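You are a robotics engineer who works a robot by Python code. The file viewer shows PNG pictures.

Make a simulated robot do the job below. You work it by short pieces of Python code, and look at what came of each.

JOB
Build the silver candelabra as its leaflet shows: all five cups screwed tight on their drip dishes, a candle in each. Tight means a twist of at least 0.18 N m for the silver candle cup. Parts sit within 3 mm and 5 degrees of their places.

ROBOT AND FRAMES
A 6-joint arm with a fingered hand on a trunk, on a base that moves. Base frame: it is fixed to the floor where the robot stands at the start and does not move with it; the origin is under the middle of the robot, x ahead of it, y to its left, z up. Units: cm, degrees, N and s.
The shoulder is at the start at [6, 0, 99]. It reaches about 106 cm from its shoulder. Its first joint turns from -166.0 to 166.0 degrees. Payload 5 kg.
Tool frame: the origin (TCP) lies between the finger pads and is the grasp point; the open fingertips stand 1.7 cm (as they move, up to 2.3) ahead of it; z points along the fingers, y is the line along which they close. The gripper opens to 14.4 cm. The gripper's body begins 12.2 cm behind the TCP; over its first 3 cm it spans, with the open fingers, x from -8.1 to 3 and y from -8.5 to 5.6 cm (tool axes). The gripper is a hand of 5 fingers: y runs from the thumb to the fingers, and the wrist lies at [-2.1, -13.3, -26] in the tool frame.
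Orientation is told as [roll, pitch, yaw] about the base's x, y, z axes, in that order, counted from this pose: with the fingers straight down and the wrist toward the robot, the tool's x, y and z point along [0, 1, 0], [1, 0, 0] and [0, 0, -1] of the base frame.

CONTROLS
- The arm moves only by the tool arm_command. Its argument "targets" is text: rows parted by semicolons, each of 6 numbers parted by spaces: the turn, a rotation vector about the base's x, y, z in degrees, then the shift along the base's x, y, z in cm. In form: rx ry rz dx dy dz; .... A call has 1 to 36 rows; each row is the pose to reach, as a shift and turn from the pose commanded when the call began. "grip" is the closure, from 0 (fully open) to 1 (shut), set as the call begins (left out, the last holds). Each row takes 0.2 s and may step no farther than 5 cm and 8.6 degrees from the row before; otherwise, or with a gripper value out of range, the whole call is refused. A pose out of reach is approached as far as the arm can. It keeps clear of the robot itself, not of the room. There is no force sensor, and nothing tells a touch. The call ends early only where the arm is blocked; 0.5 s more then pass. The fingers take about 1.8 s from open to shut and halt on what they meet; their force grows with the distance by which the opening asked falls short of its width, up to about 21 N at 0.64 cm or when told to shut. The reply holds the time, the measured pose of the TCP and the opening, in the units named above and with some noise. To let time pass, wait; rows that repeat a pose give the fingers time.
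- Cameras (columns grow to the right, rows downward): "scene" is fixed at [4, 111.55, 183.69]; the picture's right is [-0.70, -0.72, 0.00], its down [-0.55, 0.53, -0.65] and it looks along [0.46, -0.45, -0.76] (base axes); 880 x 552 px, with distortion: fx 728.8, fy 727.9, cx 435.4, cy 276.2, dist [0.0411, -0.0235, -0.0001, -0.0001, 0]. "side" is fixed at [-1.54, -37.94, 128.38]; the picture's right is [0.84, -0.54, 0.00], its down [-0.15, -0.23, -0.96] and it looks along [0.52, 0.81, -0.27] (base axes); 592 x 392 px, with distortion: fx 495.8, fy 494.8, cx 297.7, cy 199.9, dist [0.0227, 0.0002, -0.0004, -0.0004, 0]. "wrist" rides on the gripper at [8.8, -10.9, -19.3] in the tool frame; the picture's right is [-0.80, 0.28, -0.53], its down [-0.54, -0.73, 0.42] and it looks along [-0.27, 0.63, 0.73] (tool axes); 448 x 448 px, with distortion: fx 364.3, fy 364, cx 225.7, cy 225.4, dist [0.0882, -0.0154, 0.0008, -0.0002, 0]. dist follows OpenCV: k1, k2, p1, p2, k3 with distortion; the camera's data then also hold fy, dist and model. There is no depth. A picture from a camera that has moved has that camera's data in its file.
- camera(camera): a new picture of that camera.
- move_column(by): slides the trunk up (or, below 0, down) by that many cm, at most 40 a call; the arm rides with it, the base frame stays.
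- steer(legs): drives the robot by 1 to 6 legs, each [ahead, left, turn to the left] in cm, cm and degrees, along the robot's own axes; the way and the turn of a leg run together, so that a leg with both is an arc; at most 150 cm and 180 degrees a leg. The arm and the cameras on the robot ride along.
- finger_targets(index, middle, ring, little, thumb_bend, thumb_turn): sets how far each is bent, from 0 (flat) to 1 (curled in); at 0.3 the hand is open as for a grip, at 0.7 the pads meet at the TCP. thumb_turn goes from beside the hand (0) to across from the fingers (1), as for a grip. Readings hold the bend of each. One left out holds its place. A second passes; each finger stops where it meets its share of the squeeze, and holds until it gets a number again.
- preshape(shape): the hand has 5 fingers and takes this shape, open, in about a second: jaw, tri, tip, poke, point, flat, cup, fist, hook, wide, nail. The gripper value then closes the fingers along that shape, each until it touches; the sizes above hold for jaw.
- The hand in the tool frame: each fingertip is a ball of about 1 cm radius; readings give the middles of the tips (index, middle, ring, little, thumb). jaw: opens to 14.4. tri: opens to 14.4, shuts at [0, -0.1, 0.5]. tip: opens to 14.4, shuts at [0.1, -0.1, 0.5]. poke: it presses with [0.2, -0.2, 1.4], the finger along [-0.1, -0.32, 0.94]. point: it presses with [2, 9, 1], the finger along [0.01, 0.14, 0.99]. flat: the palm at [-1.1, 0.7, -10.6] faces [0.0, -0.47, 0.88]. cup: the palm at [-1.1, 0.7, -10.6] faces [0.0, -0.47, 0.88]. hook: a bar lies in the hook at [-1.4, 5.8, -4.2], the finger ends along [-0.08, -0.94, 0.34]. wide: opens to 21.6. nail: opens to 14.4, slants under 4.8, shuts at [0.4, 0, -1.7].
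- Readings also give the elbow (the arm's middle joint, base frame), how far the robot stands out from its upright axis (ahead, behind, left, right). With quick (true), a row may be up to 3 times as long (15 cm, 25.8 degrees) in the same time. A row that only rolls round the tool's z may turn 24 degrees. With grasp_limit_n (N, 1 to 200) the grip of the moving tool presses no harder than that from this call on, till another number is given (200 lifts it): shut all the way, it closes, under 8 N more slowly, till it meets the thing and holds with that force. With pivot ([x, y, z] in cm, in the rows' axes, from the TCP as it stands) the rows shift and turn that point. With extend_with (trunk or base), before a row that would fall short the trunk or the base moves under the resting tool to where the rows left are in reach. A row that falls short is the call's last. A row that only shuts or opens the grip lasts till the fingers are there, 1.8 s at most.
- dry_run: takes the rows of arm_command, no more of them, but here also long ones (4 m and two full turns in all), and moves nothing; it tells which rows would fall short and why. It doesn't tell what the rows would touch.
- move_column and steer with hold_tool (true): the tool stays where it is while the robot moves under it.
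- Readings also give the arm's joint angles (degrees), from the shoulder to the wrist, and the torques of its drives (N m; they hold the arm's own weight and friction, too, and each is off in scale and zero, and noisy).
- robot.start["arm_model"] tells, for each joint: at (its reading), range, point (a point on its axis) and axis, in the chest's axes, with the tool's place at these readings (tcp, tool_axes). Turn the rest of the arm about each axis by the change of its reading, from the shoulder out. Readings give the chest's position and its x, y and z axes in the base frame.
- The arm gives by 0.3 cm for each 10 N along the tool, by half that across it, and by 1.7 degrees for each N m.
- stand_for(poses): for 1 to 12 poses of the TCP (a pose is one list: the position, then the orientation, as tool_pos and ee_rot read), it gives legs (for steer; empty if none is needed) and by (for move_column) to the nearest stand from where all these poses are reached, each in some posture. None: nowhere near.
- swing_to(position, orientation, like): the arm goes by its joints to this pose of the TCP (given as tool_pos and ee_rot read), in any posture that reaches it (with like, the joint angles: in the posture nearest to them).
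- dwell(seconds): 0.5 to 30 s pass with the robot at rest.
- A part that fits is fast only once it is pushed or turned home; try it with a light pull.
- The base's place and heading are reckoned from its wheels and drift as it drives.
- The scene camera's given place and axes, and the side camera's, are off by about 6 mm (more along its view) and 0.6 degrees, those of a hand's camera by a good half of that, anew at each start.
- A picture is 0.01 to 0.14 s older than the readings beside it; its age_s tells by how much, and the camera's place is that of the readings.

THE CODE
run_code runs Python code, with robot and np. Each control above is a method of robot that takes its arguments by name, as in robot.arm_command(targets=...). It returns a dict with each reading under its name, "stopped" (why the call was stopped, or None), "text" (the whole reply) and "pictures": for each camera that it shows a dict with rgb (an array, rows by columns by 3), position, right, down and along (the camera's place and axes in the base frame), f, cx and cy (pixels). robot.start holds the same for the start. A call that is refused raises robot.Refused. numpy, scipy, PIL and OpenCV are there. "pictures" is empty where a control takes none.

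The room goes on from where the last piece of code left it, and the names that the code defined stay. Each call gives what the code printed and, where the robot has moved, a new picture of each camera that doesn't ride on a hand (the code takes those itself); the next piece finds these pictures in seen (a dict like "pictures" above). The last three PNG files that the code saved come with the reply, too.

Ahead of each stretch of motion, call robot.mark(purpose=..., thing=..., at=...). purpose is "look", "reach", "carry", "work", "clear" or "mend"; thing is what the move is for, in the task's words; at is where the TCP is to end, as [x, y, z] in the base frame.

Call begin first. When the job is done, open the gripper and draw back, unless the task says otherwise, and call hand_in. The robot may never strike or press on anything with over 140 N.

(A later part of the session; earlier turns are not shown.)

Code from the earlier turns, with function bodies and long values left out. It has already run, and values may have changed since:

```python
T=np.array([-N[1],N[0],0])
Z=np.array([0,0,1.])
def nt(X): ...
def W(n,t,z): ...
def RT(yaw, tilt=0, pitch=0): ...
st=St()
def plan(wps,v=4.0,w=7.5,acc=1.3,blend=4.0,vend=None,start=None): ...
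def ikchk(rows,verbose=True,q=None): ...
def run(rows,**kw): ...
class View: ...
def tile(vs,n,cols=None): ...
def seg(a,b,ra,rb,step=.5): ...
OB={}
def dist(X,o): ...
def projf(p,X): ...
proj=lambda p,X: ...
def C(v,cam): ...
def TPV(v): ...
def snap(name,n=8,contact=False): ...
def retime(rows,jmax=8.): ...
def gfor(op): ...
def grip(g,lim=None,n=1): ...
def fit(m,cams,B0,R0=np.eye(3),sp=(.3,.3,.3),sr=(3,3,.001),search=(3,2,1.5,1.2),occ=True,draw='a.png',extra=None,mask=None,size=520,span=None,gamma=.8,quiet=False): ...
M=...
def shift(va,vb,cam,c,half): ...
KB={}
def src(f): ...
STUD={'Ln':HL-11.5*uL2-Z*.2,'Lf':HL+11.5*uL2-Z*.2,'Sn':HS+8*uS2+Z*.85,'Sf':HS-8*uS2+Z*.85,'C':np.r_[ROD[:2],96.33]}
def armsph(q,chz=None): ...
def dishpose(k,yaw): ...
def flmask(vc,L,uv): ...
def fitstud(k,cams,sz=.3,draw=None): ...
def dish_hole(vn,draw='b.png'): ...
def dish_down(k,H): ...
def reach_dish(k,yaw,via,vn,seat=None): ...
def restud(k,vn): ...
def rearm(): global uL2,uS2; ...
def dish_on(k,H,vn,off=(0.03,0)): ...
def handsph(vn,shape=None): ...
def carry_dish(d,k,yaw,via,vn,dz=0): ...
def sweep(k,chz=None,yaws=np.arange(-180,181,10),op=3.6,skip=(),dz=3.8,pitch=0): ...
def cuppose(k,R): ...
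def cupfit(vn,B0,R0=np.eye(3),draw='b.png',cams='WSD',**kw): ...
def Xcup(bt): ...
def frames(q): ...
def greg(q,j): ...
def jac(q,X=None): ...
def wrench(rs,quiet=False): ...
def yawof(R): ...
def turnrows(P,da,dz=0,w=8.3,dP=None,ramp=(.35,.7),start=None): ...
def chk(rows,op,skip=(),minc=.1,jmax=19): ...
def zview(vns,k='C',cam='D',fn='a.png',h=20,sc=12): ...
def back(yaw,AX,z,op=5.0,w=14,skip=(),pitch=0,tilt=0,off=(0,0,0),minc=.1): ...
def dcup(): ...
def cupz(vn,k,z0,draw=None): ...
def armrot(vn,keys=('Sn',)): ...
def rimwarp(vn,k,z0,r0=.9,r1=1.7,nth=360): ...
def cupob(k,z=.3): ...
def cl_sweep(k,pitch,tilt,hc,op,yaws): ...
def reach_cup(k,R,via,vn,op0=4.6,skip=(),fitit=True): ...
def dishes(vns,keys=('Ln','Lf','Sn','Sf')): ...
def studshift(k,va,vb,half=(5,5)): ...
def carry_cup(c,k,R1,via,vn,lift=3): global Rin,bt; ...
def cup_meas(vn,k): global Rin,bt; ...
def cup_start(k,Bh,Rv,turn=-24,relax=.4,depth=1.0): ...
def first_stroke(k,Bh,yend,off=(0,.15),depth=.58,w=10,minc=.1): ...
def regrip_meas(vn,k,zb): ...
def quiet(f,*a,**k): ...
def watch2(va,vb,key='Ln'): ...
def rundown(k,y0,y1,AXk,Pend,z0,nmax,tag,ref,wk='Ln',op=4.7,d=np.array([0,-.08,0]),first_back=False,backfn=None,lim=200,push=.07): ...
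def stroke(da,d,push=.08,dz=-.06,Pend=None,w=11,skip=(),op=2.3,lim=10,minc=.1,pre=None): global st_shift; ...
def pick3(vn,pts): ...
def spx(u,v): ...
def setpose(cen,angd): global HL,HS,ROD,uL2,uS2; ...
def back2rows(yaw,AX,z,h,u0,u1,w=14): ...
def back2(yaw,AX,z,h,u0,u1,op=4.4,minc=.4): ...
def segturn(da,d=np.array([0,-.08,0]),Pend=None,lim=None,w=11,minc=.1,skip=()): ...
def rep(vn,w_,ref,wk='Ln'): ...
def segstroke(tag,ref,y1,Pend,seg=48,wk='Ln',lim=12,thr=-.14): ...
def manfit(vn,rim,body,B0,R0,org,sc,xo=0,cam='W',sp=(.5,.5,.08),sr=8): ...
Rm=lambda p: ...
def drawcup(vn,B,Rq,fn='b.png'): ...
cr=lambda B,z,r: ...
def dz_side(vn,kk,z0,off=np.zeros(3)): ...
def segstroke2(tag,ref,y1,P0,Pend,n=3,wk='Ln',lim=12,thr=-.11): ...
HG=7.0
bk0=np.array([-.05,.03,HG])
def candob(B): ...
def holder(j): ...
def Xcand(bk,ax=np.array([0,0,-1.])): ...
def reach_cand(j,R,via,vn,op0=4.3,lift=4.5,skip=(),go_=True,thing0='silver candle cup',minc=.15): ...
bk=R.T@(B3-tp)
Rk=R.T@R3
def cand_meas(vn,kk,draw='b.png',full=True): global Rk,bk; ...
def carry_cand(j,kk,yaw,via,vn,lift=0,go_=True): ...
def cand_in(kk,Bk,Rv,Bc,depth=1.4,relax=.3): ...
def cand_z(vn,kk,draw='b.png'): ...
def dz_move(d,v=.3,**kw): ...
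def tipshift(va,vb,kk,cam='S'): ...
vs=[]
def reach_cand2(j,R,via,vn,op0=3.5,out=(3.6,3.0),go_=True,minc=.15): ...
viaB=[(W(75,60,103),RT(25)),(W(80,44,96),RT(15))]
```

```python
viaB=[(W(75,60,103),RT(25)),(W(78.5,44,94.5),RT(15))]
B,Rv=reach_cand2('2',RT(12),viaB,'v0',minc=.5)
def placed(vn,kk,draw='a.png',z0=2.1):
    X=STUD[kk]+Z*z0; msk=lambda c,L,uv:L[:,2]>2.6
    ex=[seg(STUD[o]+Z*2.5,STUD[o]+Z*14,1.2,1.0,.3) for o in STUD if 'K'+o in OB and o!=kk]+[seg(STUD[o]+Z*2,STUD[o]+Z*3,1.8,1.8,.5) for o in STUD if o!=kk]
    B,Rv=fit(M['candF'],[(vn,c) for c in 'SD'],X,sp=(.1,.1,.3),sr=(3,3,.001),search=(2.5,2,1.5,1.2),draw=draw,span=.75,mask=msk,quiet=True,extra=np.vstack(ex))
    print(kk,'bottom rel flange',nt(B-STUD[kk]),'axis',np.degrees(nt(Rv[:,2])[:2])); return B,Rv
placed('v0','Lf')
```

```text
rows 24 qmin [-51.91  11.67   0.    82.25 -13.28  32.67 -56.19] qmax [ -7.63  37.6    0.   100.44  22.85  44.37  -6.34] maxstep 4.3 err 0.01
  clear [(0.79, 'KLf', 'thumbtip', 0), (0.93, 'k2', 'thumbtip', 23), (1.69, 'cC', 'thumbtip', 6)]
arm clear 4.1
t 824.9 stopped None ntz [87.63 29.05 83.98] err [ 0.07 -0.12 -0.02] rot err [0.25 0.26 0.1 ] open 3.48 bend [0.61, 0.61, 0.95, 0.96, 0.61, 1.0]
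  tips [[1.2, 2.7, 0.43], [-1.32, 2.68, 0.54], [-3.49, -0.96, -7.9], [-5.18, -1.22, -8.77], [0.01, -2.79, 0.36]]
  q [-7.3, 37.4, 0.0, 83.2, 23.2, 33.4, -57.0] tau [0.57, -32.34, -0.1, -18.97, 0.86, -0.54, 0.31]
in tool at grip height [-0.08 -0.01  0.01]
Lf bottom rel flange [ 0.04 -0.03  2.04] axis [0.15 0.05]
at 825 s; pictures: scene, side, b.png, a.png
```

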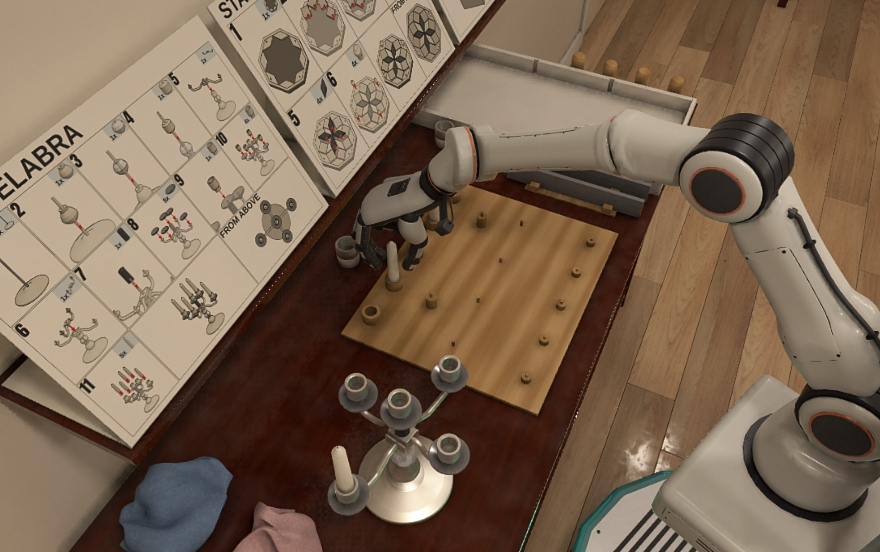

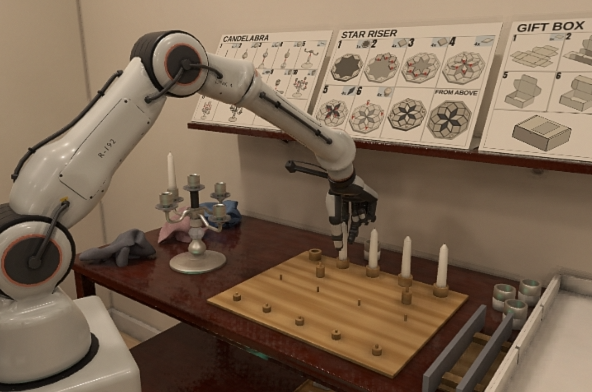

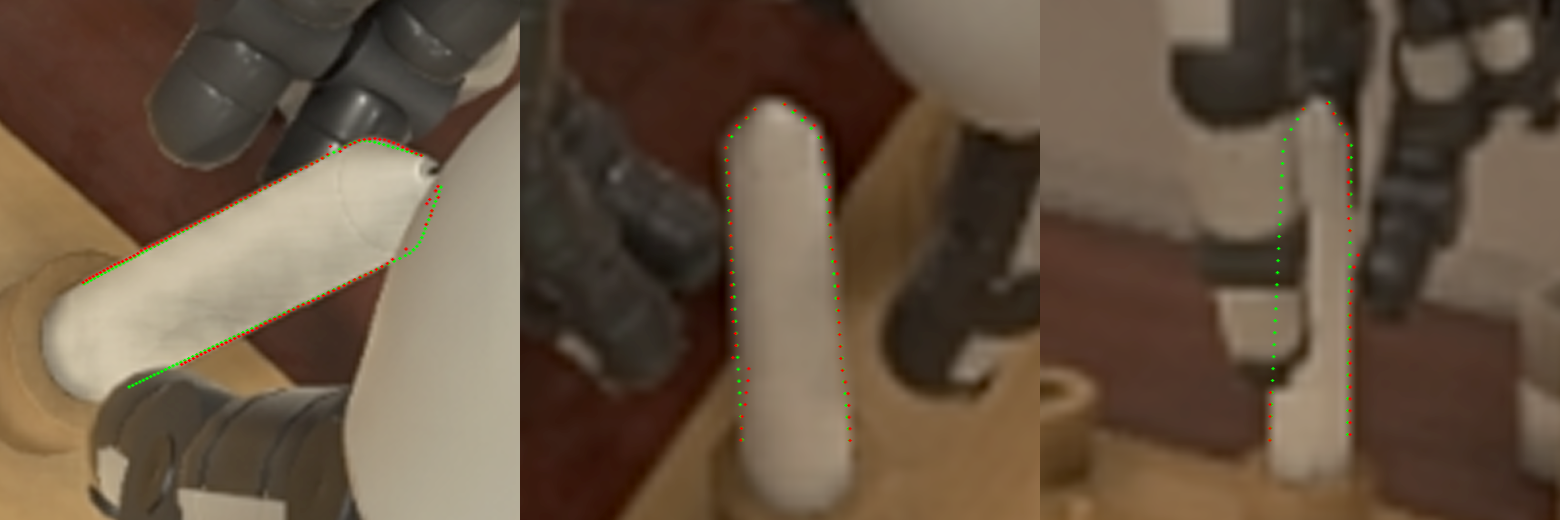

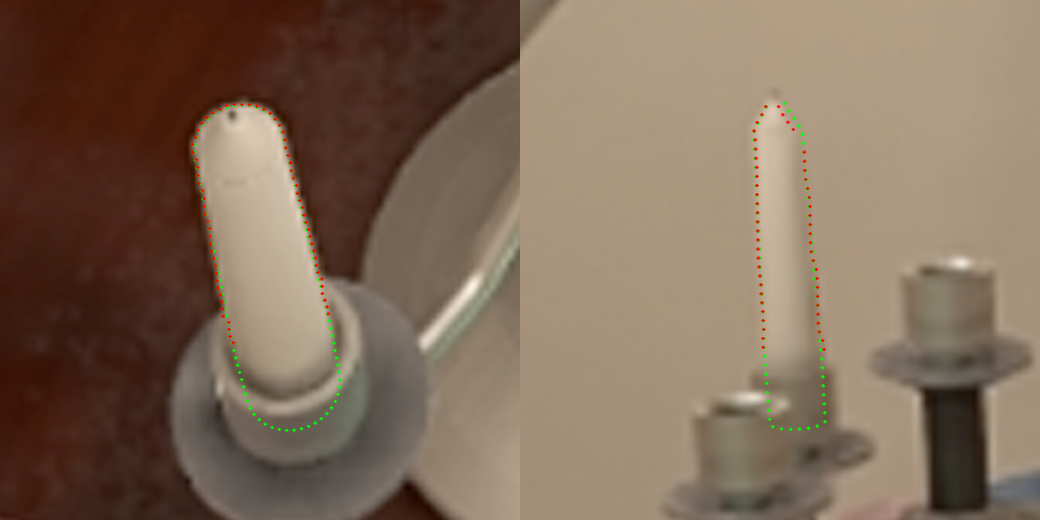

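```python
def take_cand(j):
    global bk,Rk
    z=st.p[2]; grip(1.0,12); assert .7<st.r['opening']<1.5
    bk=np.array([.02,-.03,.5*(z+st.p[2])-77.27]); Rk=RT(0).T@np.eye(3)
take_cand('2')
Bk,Rv,Bc=carry_cand('2','Sf',30,[(W(82,33,92),RT(15)),(W(76.5,50,103.5),RT(27))],'v1',lift=4.6)
```

```text
t 826.4 stopped None ntz [87.64 29.06 84.01] err [ 0.07 -0.11  0.01] rot err [0.25 0.26 0.1 ] open 0.77 bend [0.67, 0.66, 0.95, 0.96, 0.68, 1.0]
  tips [[1.19, 1.41, 0.55], [-1.34, 1.62, 0.68], [-3.49, -0.96, -7.9], [-5.18, -1.22, -8.77], [0.06, -1.7, 0.48]]
  q [-7.3, 37.4, 0.0, 83.3, 23.2, 33.4, -57.0] tau [0.65, -31.88, -0.05, -18.71, 0.86, -0.64, 0.29]
rows 19 qmin [-36.52  10.94   0.    82.84  -1.56  33.19 -57.  ] qmax [ -7.3   37.4    0.    95.75  23.2   50.6  -32.33] maxstep 4.7 err 0.01
  clear [(0.78, 'shelf', 'palm', 8), (2.5, 'k3', 'little', 0), (4.15, 'k2', 'middletip', 0), (4.63, 'jars', 'middle', 0)]
  OK
[(0.48, 'cSf', 15), (3.39, 'S', 15), (3.48, 'dishSf', 15)]
arm clear 4.1
t 830.8 stopped None ntz [ 75.5   60.54 104.34] err [ 0.11 -0.27  0.22] rot err [-0.14  0.04  0.  ] open 0.93 bend [0.68, 0.67, 1.0, 1.0, 0.68, 1.0]
  tips [[1.15, 1.35, 0.5], [-1.24, 1.58, 0.49], [-3.61, -0.66, -9.31], [-5.31, -0.77, -9.92], [0.07, -1.47, 0.33]]
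  q [-35.9, 12.5, 0.0, 90.4, 0.0, 48.4, -33.4] tau [0.92, -25.67, 0.04, -20.35, 0.7, -1.36, 0.26]
  dtau [ 0.35 -0.66  0.01  0.07 -0.07 -0.05] F [-0.  -0.2  0.6] M [ 0.04 -0.    0.08] sdFz,Mz 0.5 0.057
v1 candle rel cup [ 0.18 -0.11  4.38] above rim 0.53 axis [1.23 0.05] cup rel [-0.01  0.05  0.06] in tool [-0.05  0.11  6.87]
at 831 s; pictures: scene, side, b.png
```

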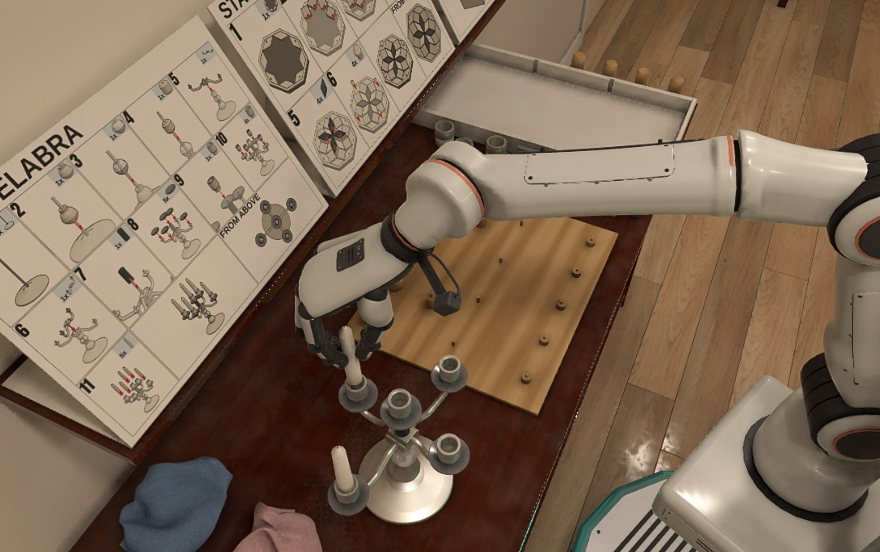

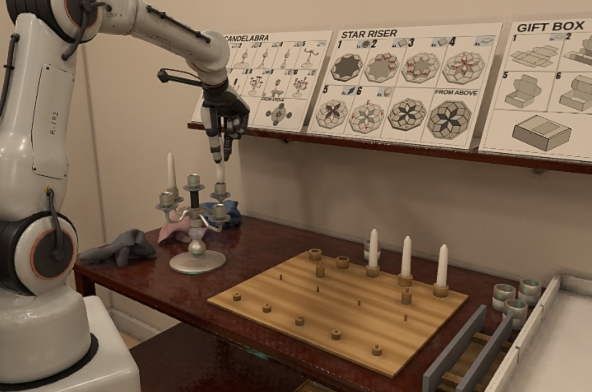

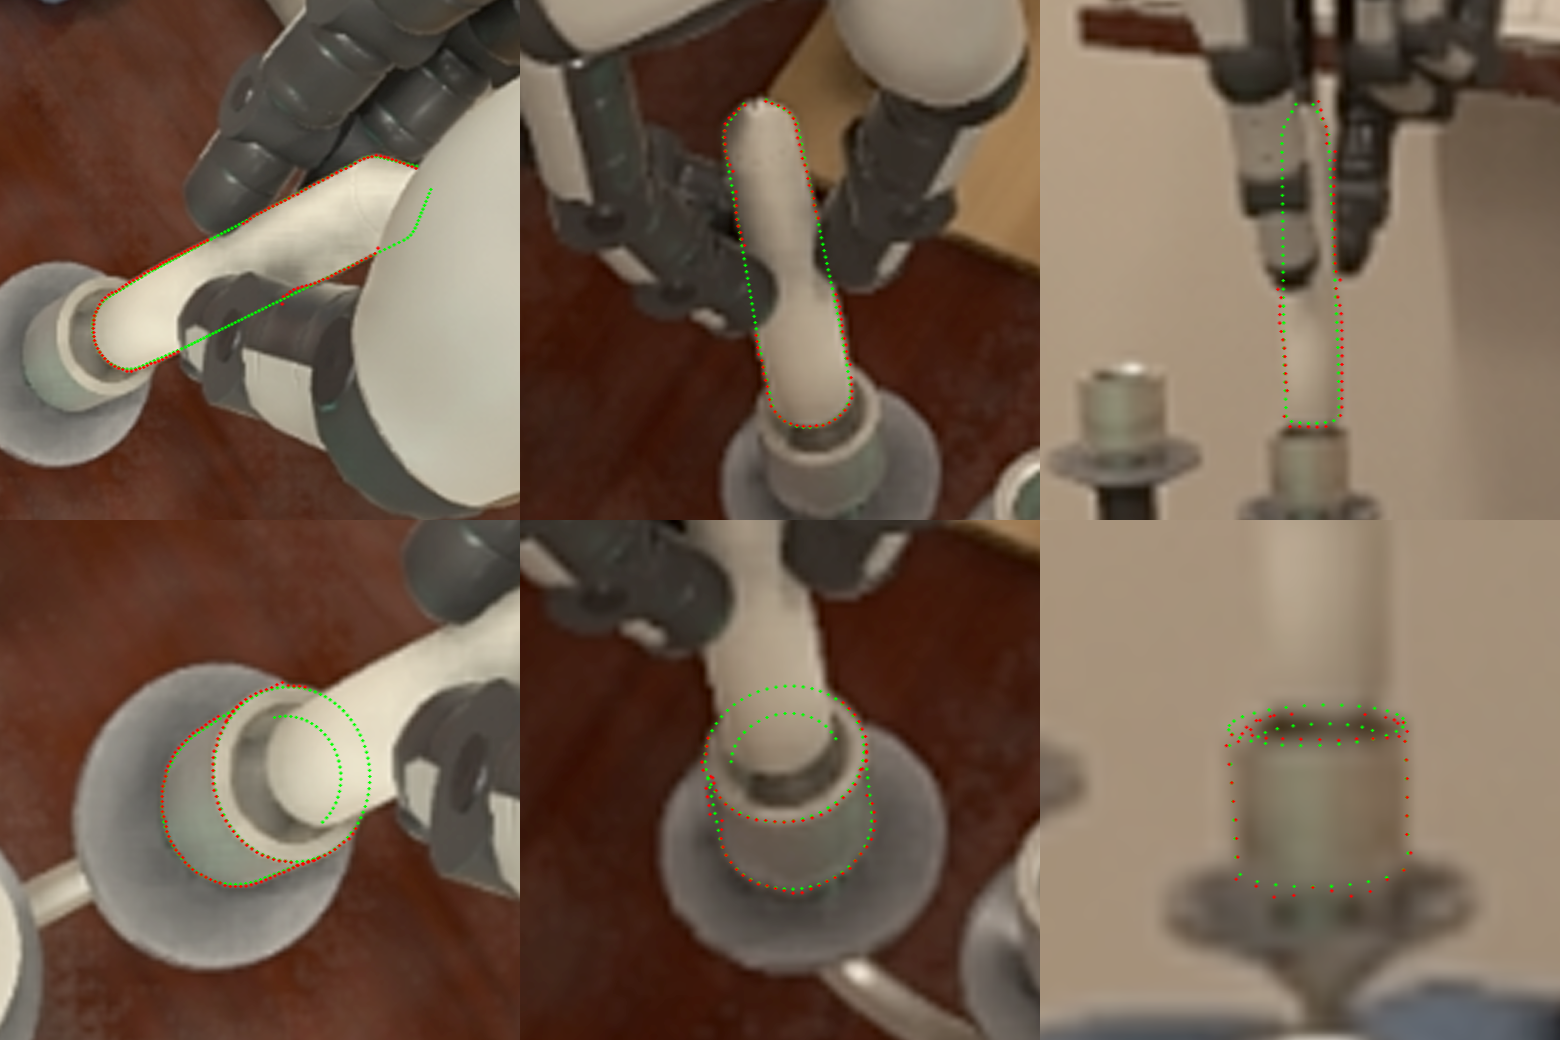

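```python
w_=cand_in('Sf',Bk,Rv,Bc,depth=2.4); cand_z('v2','Sf',None); print(watch2('v1','v2','Ln'),st.pc[2])
B_,_=cand_z('v2','Sf',None)
if B_[2]-STUD['Sf'][2]<2.35:
    z0c=st.pc[2]; robot.mark(purpose='work',thing='candle',at=[float(x) for x in st.pc-Z*.4])
    w_=dz_move(-1.15,v=.3,grip=1.0,grasp_limit_n=16); cand_z('v3','Sf',None); print(watch2('v1','v3','Ln'))
```

```text
rows 16 qmin [-36.62  11.77   0.    90.4   -0.32  41.55 -33.4 ] qmax [-35.9   12.62   0.    95.24   2.34  48.4  -32.08] maxstep 0.9 err 0.01
  clear [(2.98, 'cSf', 'thumbtip', 15), (3.45, 'cC', 'thumbtip', 15), (3.96, 'dishC', 'thumbtip', 15)]
t 834.3 stopped None ntz [ 75.08  60.65 101.68] err [-0.04 -0.19  0.5 ] rot err [ 0.07 -0.22 -0.  ] open 0.79 bend [0.68, 0.67, 1.0, 1.0, 0.68, 1.0]
  tips [[1.24, 1.32, 0.54], [-1.27, 1.51, 0.48], [-3.61, -0.66, -9.31], [-5.31, -0.77, -9.92], [0.12, -1.47, 0.36]]
  q [-36.2, 12.1, 0.0, 95.0, 2.6, 42.2, -32.9] tau [0.67, -20.4, -0.1, -17.27, 0.09, -0.83, 0.24]
  dtau [ 0.1   4.31  2.96 -0.49  0.52 -0.07] F [ 0.1 -0.5 -6.2] M [-0.04  0.01 -0.06] sdFz,Mz 0.5 0.06
v2 bottom rel flange [-0.09  0.06  2.03] by hand 1.96 axis [ 0.46 -0.43] in tool [0.04 0.04 6.8 ]
[ 0.   -0.    0.02 -0.03] 101.18236035042736
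v2 bottom rel flange [-0.09  0.06  2.03] by hand 1.96 axis [ 0.46 -0.42] in tool [0.05 0.04 6.8 ]
t 835.3 zc 100.03 z 101.43 F [  2.2   1.8 -20.5] open 1.0 tipz [0.49, 0.47, -9.31, -9.92, 0.38] None
v3 bottom rel flange [0.11 0.07 1.73] by hand 1.49 axis [-0.79  0.  ] in tool [-0.13  0.17  6.63]
[ 0.01  0.    0.03 -0.03]
at 835 s; pictures: scene, side
```

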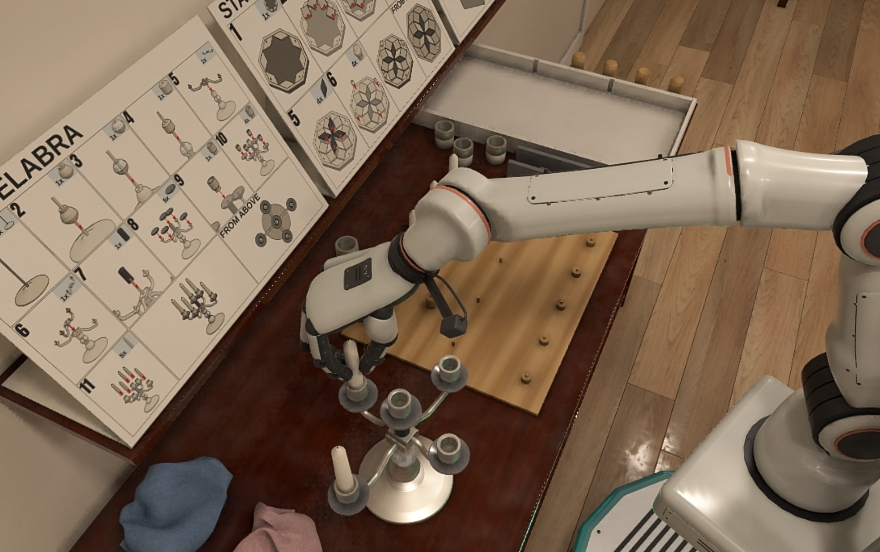

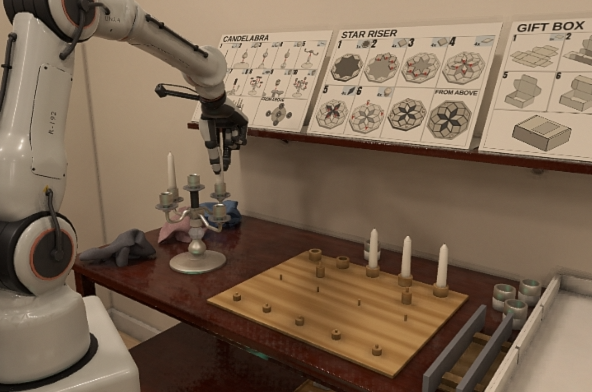

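```python
for v in ('v2','v3'):
    tp,R=TPV(v); X=STUD['Sf']+Z*2.0
    B,Rv_=fit(M['candF'],[(v,'S'),(v,'D')],X,sp=(.1,.1,.3),sr=(2,2,.001),search=(2,1.5,1.2),draw=None,mask=lambda c,L,uv:L[:,2]>2.6,quiet=True); print(v,nt(B-STUD['Sf']),np.degrees(nt(Rv_[:,2])[:2]))
for cam in 'SD':
    print(cam,'tip',shift('v2','v3',cam,proj(C('v2',cam),STUD['Sf']+Z*13.6),(6,6))[0],'cup',shift('v2','v3',cam,proj(C('v2',cam),STUD['Sf']+Z*1.3),(12,6))[0],'px/cm z',proj(C('v2',cam),STUD['Sf']+Z*13)-proj(C('v2',cam),STUD['Sf']+Z*14))
vs=[View(C(v,cam),center=STUD['Sf']+Z*7.5,half=h,sc=480/2/h,gamma=.8) for cam,h in (('S',42),('D',36)) for v in ('v2','v3')]
tile(vs,'a.png')
vs=[View(C(v,'W'),(100,230,360,430),3.5,gamma=.8) for v in ('v2','v3')]; tile(vs,'b.png')
```

```text
v2 [-0.06 -0.05  1.96] [ 0.61 -0.18]
v3 [-0.03 -0.04  2.  ] [0.54 0.03]
S tip [-0.74 -0.02] cup [-0.02  0.22] px/cm z [0.7  4.42]
D tip [-0.52  0.63] cup [ 0.04 -0.15] px/cm z [0.16 3.75]
at 835 s; pictures: a.png, b.png
```

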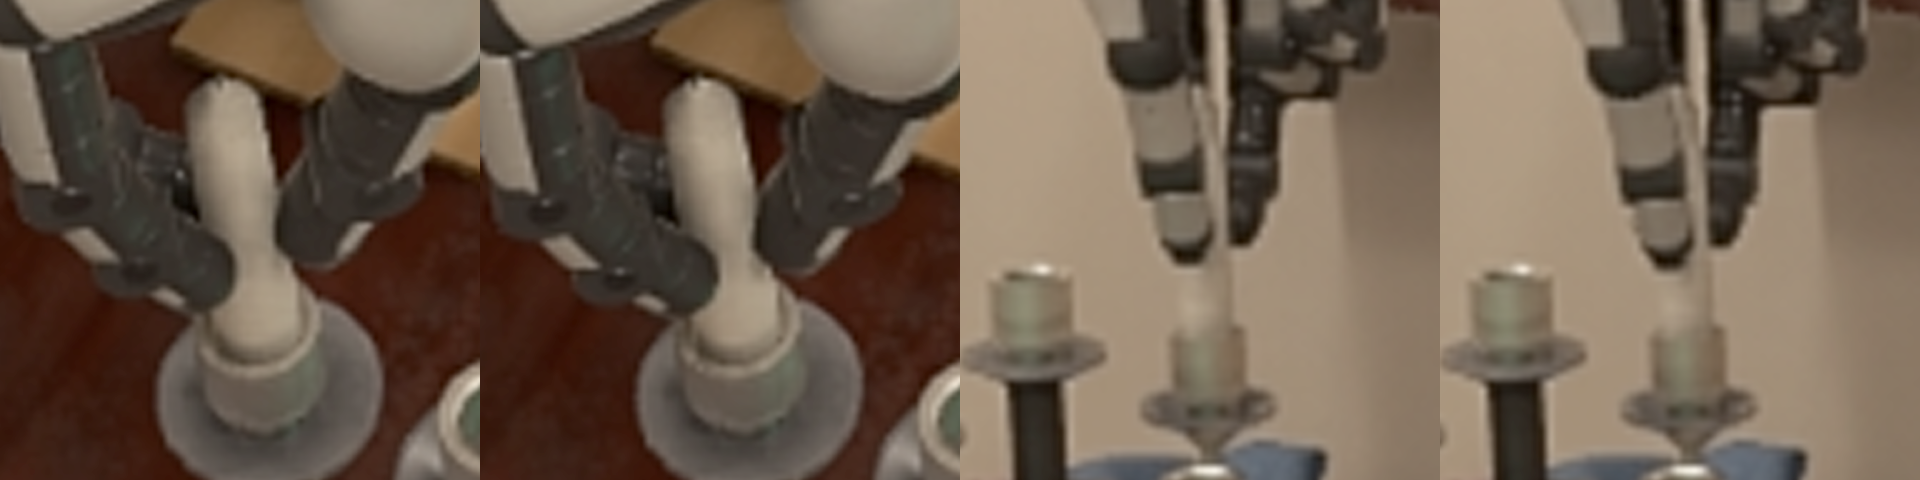

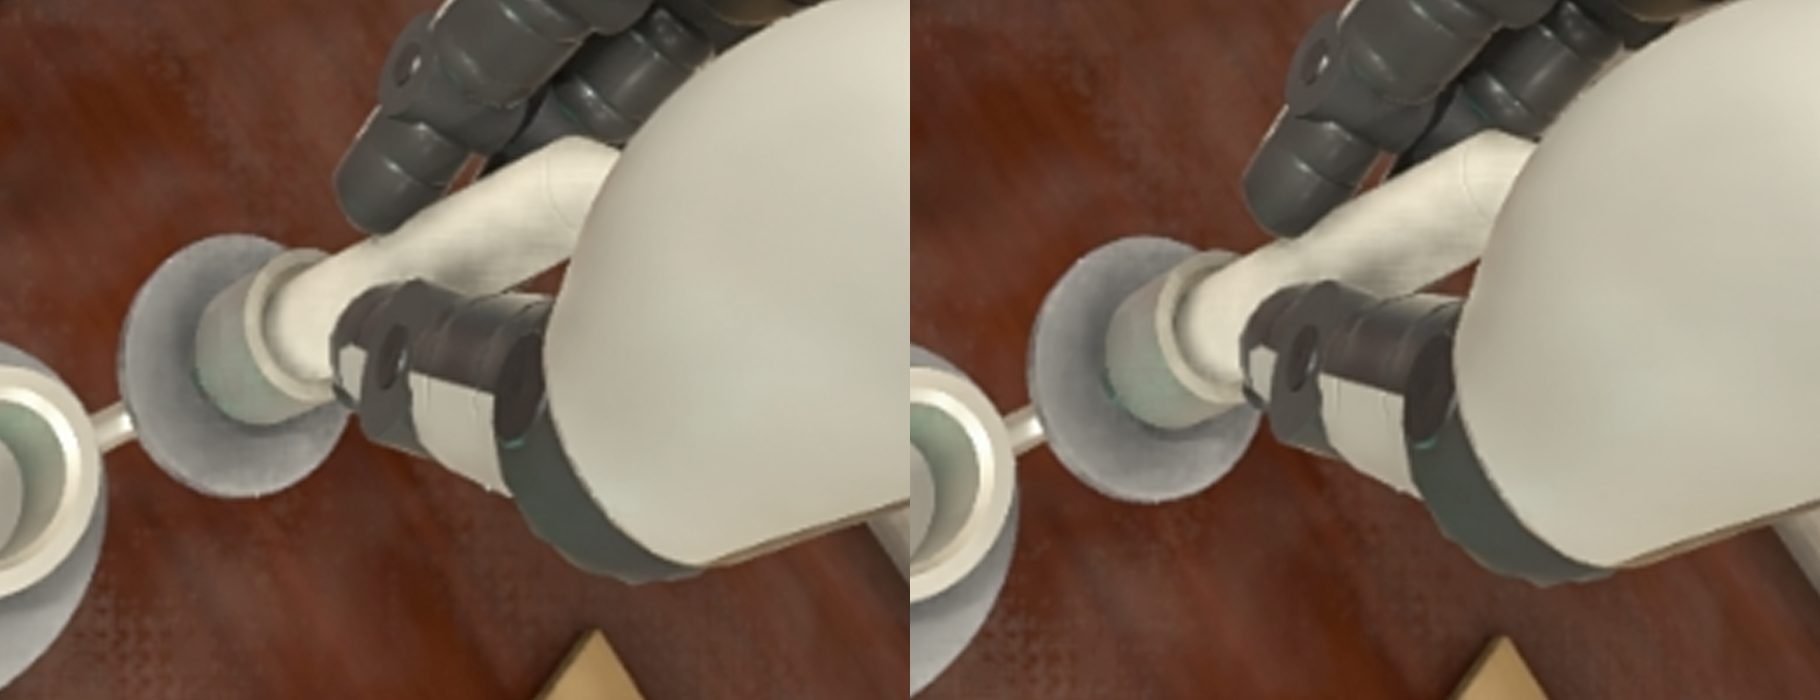

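```python
w_=dz_move(1.78,v=.45); cand_z('v4','Sf',None); print(watch2('v1','v4','Ln'))
v='v4'; B,Rv_=fit(M['candF'],[(v,'S'),(v,'D')],STUD['Sf']+Z*2.1,sp=(.1,.1,.3),sr=(2,2,.001),search=(2,1.5,1.2),draw=None,mask=lambda c,L,uv:L[:,2]>2.6,quiet=True); print(v,nt(B-STUD['Sf']),np.degrees(nt(Rv_[:,2])[:2]))
```

```text
t 836.7 zc 101.81 z 102.02 F [-0.7 -0.4  0.2] open 0.91 tipz [0.52, 0.48, -9.31, -9.92, 0.44] None
v4 bottom rel flange [-0.1   0.07  2.67] by hand 2.49 axis [ 1.18 -0.53] in tool [0.09 0.07 6.7 ]
[ 0.   -0.    0.02 -0.03]
v4 [-0.03 -0.08  2.05] [0.76 0.25]
at 837 s; pictures: scene, side
```

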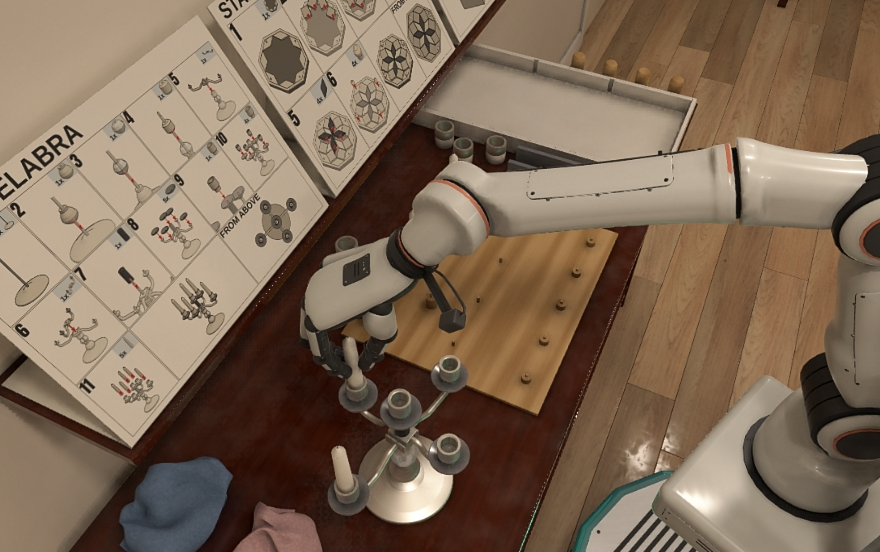

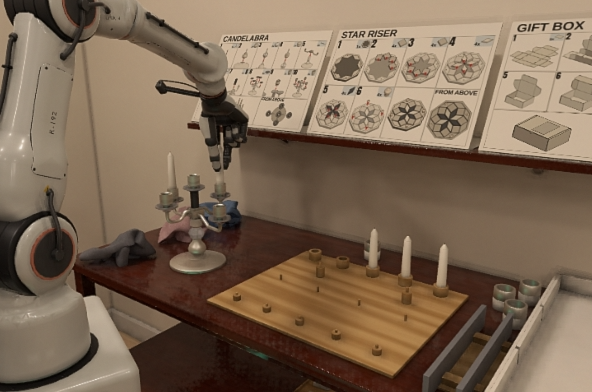

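```python
print('S tip shift v2->v4',shift('v2','v4','S',proj(C('v2','S'),STUD['Sf']+Z*13.6),(6,6))[0])
robot.mark(purpose='work',thing='candle',at=[float(x) for x in st.pc-Z*.6])
w_=dz_move(-.62,v=.32)
OB['KSf']=candob(STUD['Sf']+Z*2.05)
viaB=[(W(77,48,101),RT(22)),(W(80,35,93.5),RT(12))]
B,Rv=reach_cand2('3',RT(10),viaB,'w0',minc=.5,out=(4.0,1.8))
placed('w0','Sf')
```

```text
S tip shift v2->v4 [-1.02 -2.9 ]
t 837.4 zc 101.19 z 101.53 F [-0.8 -0.3 -1.7] open 0.91 tipz [0.52, 0.48, -9.31, -9.92, 0.44] None
rows 23 qmin [-36.58  11.56   0.    76.69   1.87  35.51 -62.96] qmax [ -0.27  40.87   0.    98.51  23.45  45.64 -32.27] maxstep 5.0 err 0.01
  clear [(0.74, 'KSf', 'indextip', 3), (0.94, 'k3', 'thumbtip', 22), (2.05, 'k4', 'little', 22)]
arm clear 4.1
t 843.3 stopped None ntz [87.66 20.14 84.04] err [ 0.01 -0.26  0.04] rot err [ 0.21 -0.06  0.3 ] open 3.59 bend [0.61, 0.61, 0.95, 0.96, 0.6, 1.0]
  tips [[1.27, 2.74, 0.49], [-1.28, 2.69, 0.53], [-3.62, -1.01, -7.87], [-5.01, -1.13, -8.82], [0.02, -2.95, 0.42]]
  q [0.0, 40.7, 0.0, 77.9, 24.2, 38.2, -64.0] tau [0.79, -33.87, -0.08, -19.56, 1.02, -0.39, 0.27]
in tool at grip height [-0.04  0.01  0.05]
Sf bottom rel flange [-0.18  0.14  2.27] axis [0.17 0.07]
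at 843 s; pictures: scene, side, b.png, a.png
```

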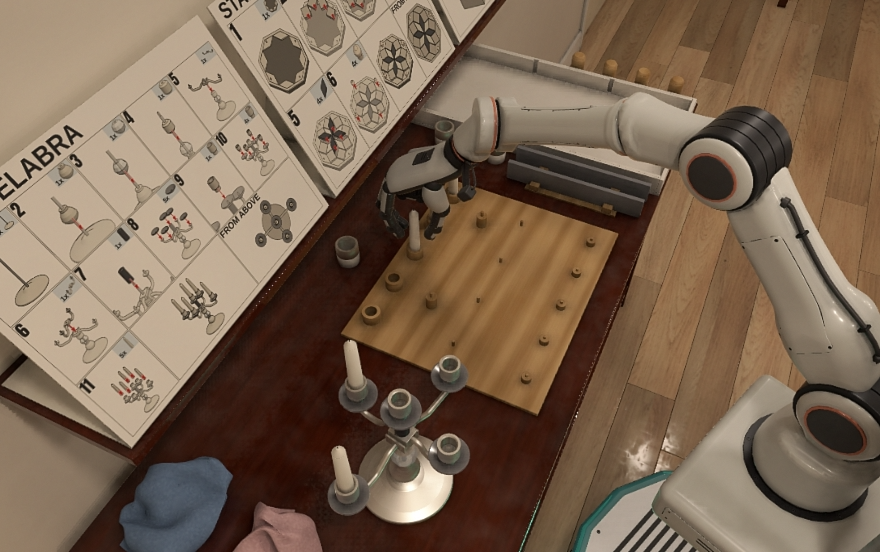

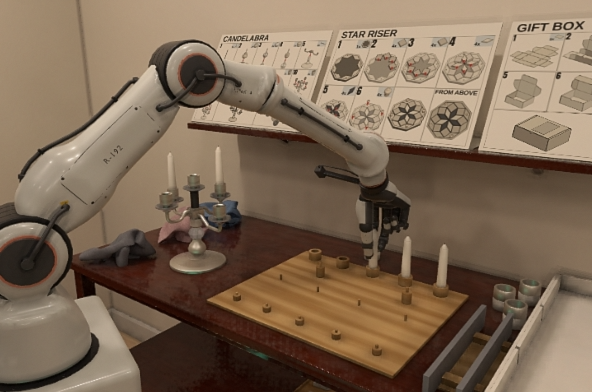

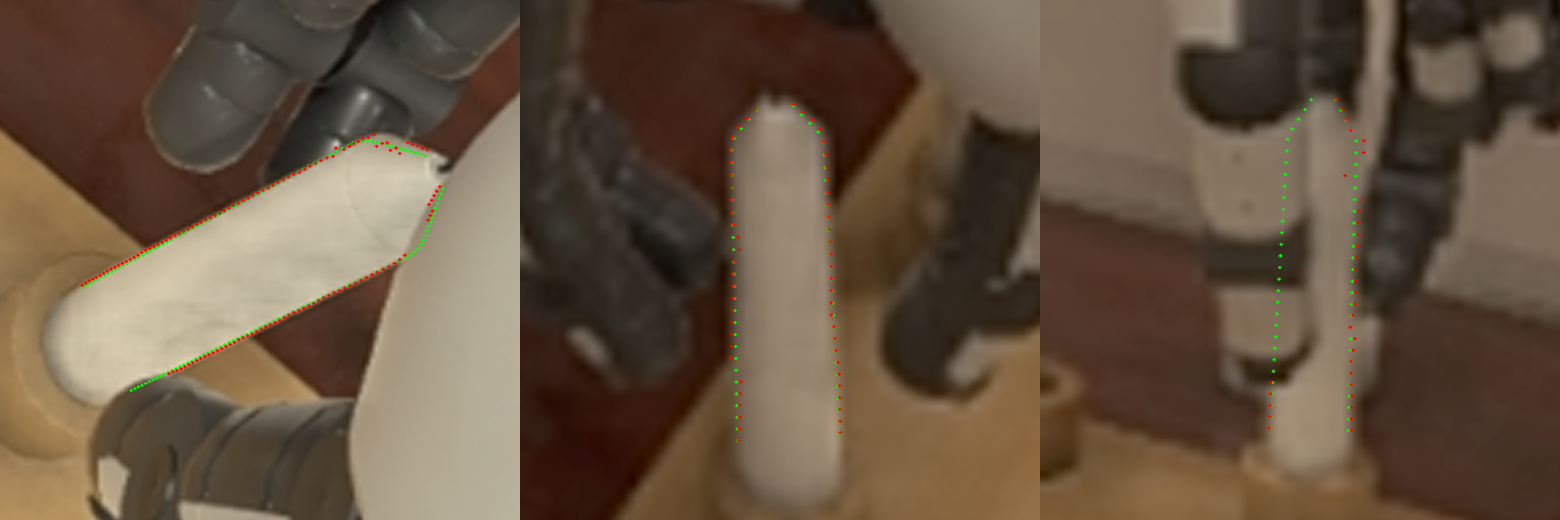

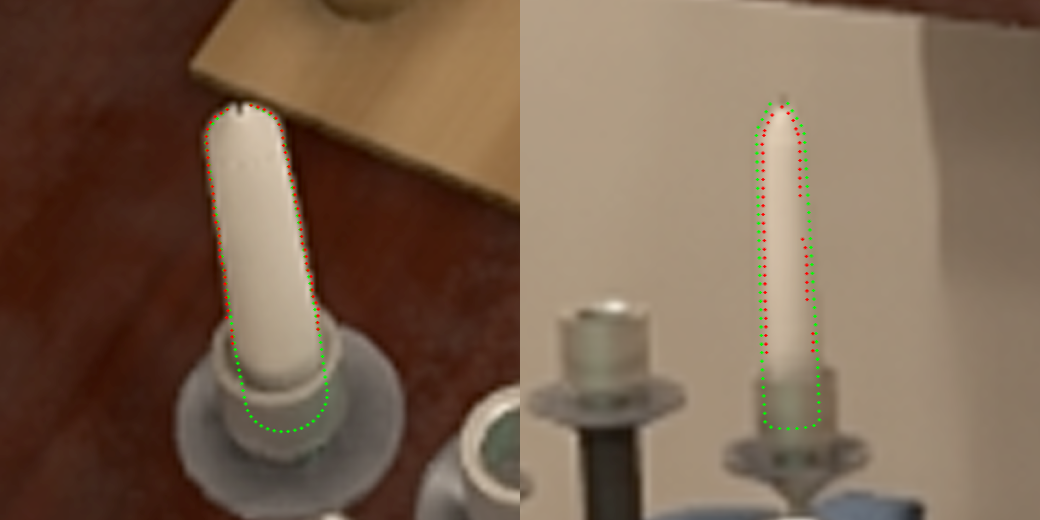

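```python
take_cand('3')
Bk,Rv,Bc=carry_cand('3','Sn',40,[(W(81,25,92.5),RT(15)),(W(62,52,105.5),RT(38))],'w1',lift=4.6)
```

```text
t 844.8 stopped None ntz [87.7  20.09 84.08] err [ 0.05 -0.3   0.08] rot err [ 0.12 -0.08  0.3 ] open 1.15 bend [0.68, 0.67, 0.95, 0.97, 0.66, 1.0]
  tips [[1.35, 1.35, 0.53], [-1.23, 1.5, 0.38], [-3.62, -1.01, -7.87], [-5.01, -1.13, -8.82], [-0.01, -1.66, 0.36]]
  q [0.0, 40.7, 0.0, 77.8, 24.1, 38.2, -64.0] tau [0.66, -33.41, -0.14, -18.88, 1.2, -0.51, 0.25]
rows 23 qmin [-43.88  -9.93   0.    76.82   1.82  38.2  -67.43] qmax [  0.    40.7    0.   113.75  24.1   52.89 -36.38] maxstep 6.6 err 0.01
  clear [(2.23, 'shelf', 'palm', 6), (2.51, 'k4', 'little', 0), (4.16, 'cC', 'middle', 22), (4.17, 'k3', 'middletip', 0)]
  OK
[(0.48, 'cSn', 19), (2.45, 'cLn', 11), (3.39, 'S', 19)]
arm clear 4.1
t 850.3 stopped None ntz [ 59.33  63.36 104.28] err [-0.29 -0.19  0.1 ] rot err [ 0.02  0.28 -0.  ] open 1.04 bend [0.7, 0.68, 1.0, 1.0, 0.67, 1.0]
  tips [[1.2, 1.16, 0.5], [-1.37, 1.46, 0.46], [-3.56, -0.61, -9.34], [-5.19, -0.78, -9.95], [0.02, -1.5, 0.36]]
  q [-43.1, -8.2, 0.0, 113.7, 3.8, 46.4, -37.9] tau [0.95, -16.23, -0.06, -20.28, 0.83, -1.23, 0.25]
  dtau [ 0.34  0.02 -0.08  0.1  -0.05 -0.06] F [0.3 0.1 0.1] M [0.04 0.02 0.1 ] sdFz,Mz 0.6 0.057
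w1 candle rel cup [-0.01 -0.17  4.35] above rim 0.5 axis [1.22 0.51] cup rel [-0.03  0.03  0.04] in tool [-0.15  0.    6.91]
at 850 s; pictures: scene, side, b.png
```

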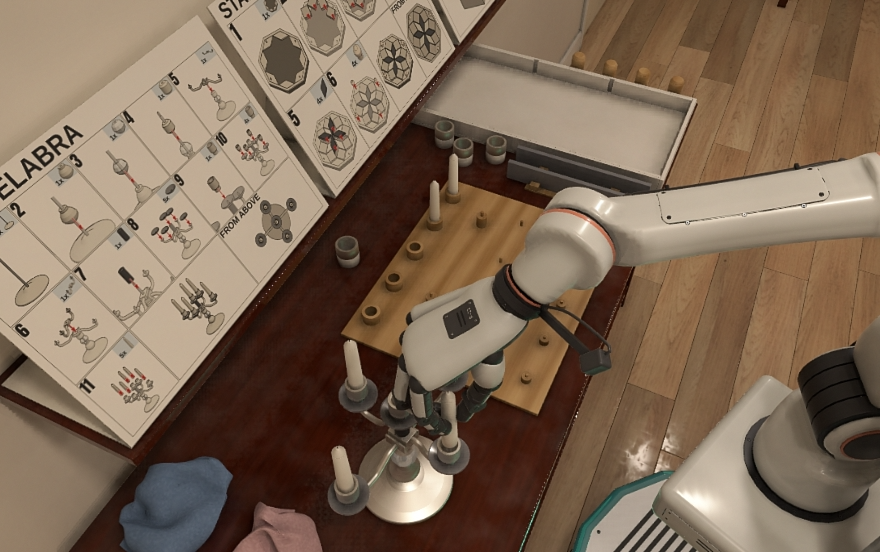

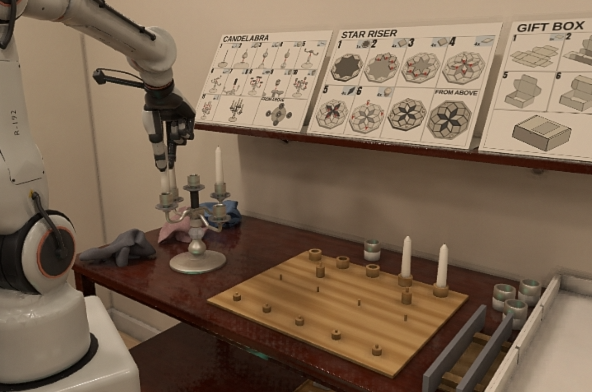

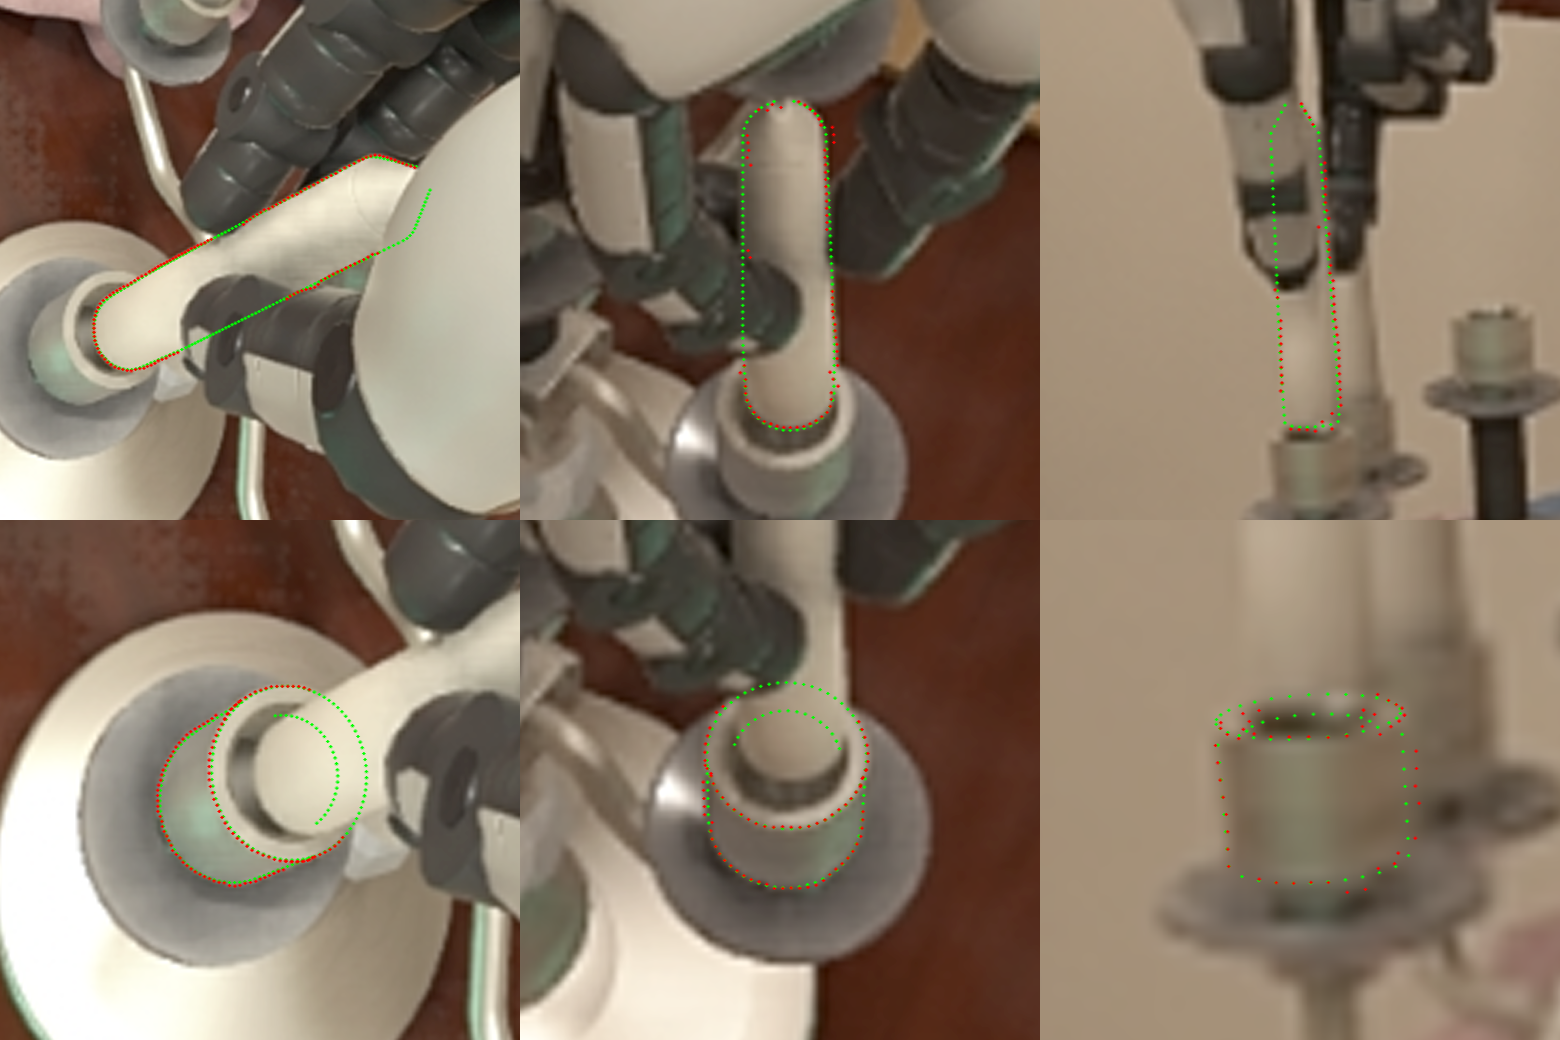

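```python
w_=cand_in('Sn',Bk,Rv,Bc,depth=2.4); B_,_=cand_z('w2','Sn','a.png'); print(watch2('w1','w2','Ln'))
if B_[2]-STUD['Sn'][2]<2.25 and w_[2]<-2:
    OB['KSn']=candob(STUD['Sn']+Z*2.05)
    viaB=[(W(66,52,103.5),RT(30)),(W(80,26,93.5),RT(12))]
    B,Rv=reach_cand2('4',RT(10),viaB,'x0',minc=.5,out=(4.0,3.0))
    placed('x0','Sn',draw='c.png')
```

```text
rows 16 qmin [-43.8   -8.65   0.   113.7    3.42  39.47 -37.9 ] qmax [-43.1   -7.72   0.   117.97   6.89  46.4  -36.78] maxstep 1.0 err 0.01
  clear [(2.64, 'cC', 'middle', 15), (3.07, 'cSn', 'thumbtip', 15), (3.73, 'dishC', 'middle', 15)]
t 853.8 stopped None ntz [ 59.41  63.35 101.65] err [-0.01 -0.26  0.36] rot err [ 0.13 -0.13  0.1 ] open 1.06 bend [0.7, 0.68, 1.0, 1.0, 0.67, 1.0]
  tips [[1.2, 1.16, 0.5], [-1.37, 1.46, 0.46], [-3.56, -0.61, -9.34], [-5.19, -0.78, -9.95], [0.02, -1.5, 0.36]]
  q [-43.3, -8.2, 0.0, 117.9, 7.6, 40.0, -38.5] tau [1.13, -13.7, 0.04, -18.01, 0.46, -0.9, 0.19]
  dtau [ 0.53  2.42  2.05 -0.24  0.33 -0.12] F [ 0.1 -0.4 -4.1] M [0.03 0.03 0.09] sdFz,Mz 0.6 0.061
w2 bottom rel flange [0.03 0.05 2.02] by hand 1.98 axis [ 0.45 -0.51] in tool [-0.07  0.02  6.88]
[ 0.01 -0.01  0.01 -0.03]
rows 27 qmin [-43.8   -8.2    0.    66.1    6.36  39.48 -70.07] qmax [  6.76  46.97   0.   117.92  21.86  49.43 -37.39] maxstep 6.2 err 0.01
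  clear [(0.88, 'KSn', 'indextip', 3), (0.94, 'k4', 'thumbtip', 26), (2.05, 'k5', 'little', 26)]
arm clear 4.1
t 861.4 stopped None ntz [87.83 11.46 83.99] err [ 0.12 -0.13 -0.01] rot err [0.16 0.23 0.4 ] open 3.58 bend [0.6, 0.61, 0.95, 0.96, 0.6, 1.0]
  tips [[1.13, 2.67, 0.61], [-1.32, 2.75, 0.48], [-3.49, -0.98, -7.93], [-5.2, -1.2, -8.81], [-0.04, -2.88, 0.39]]
  q [6.9, 47.0, 0.0, 66.9, 21.9, 47.0, -70.6] tau [0.52, -35.98, -0.1, -19.22, 1.43, -0.33, 0.31]
in tool at grip height [-0.16 -0.01 -0.01]
Sn bottom rel flange [0.02 0.02 2.15] axis [0.05 0.22]
at 861 s; pictures: scene, side, a.png, b.png, c.png
```

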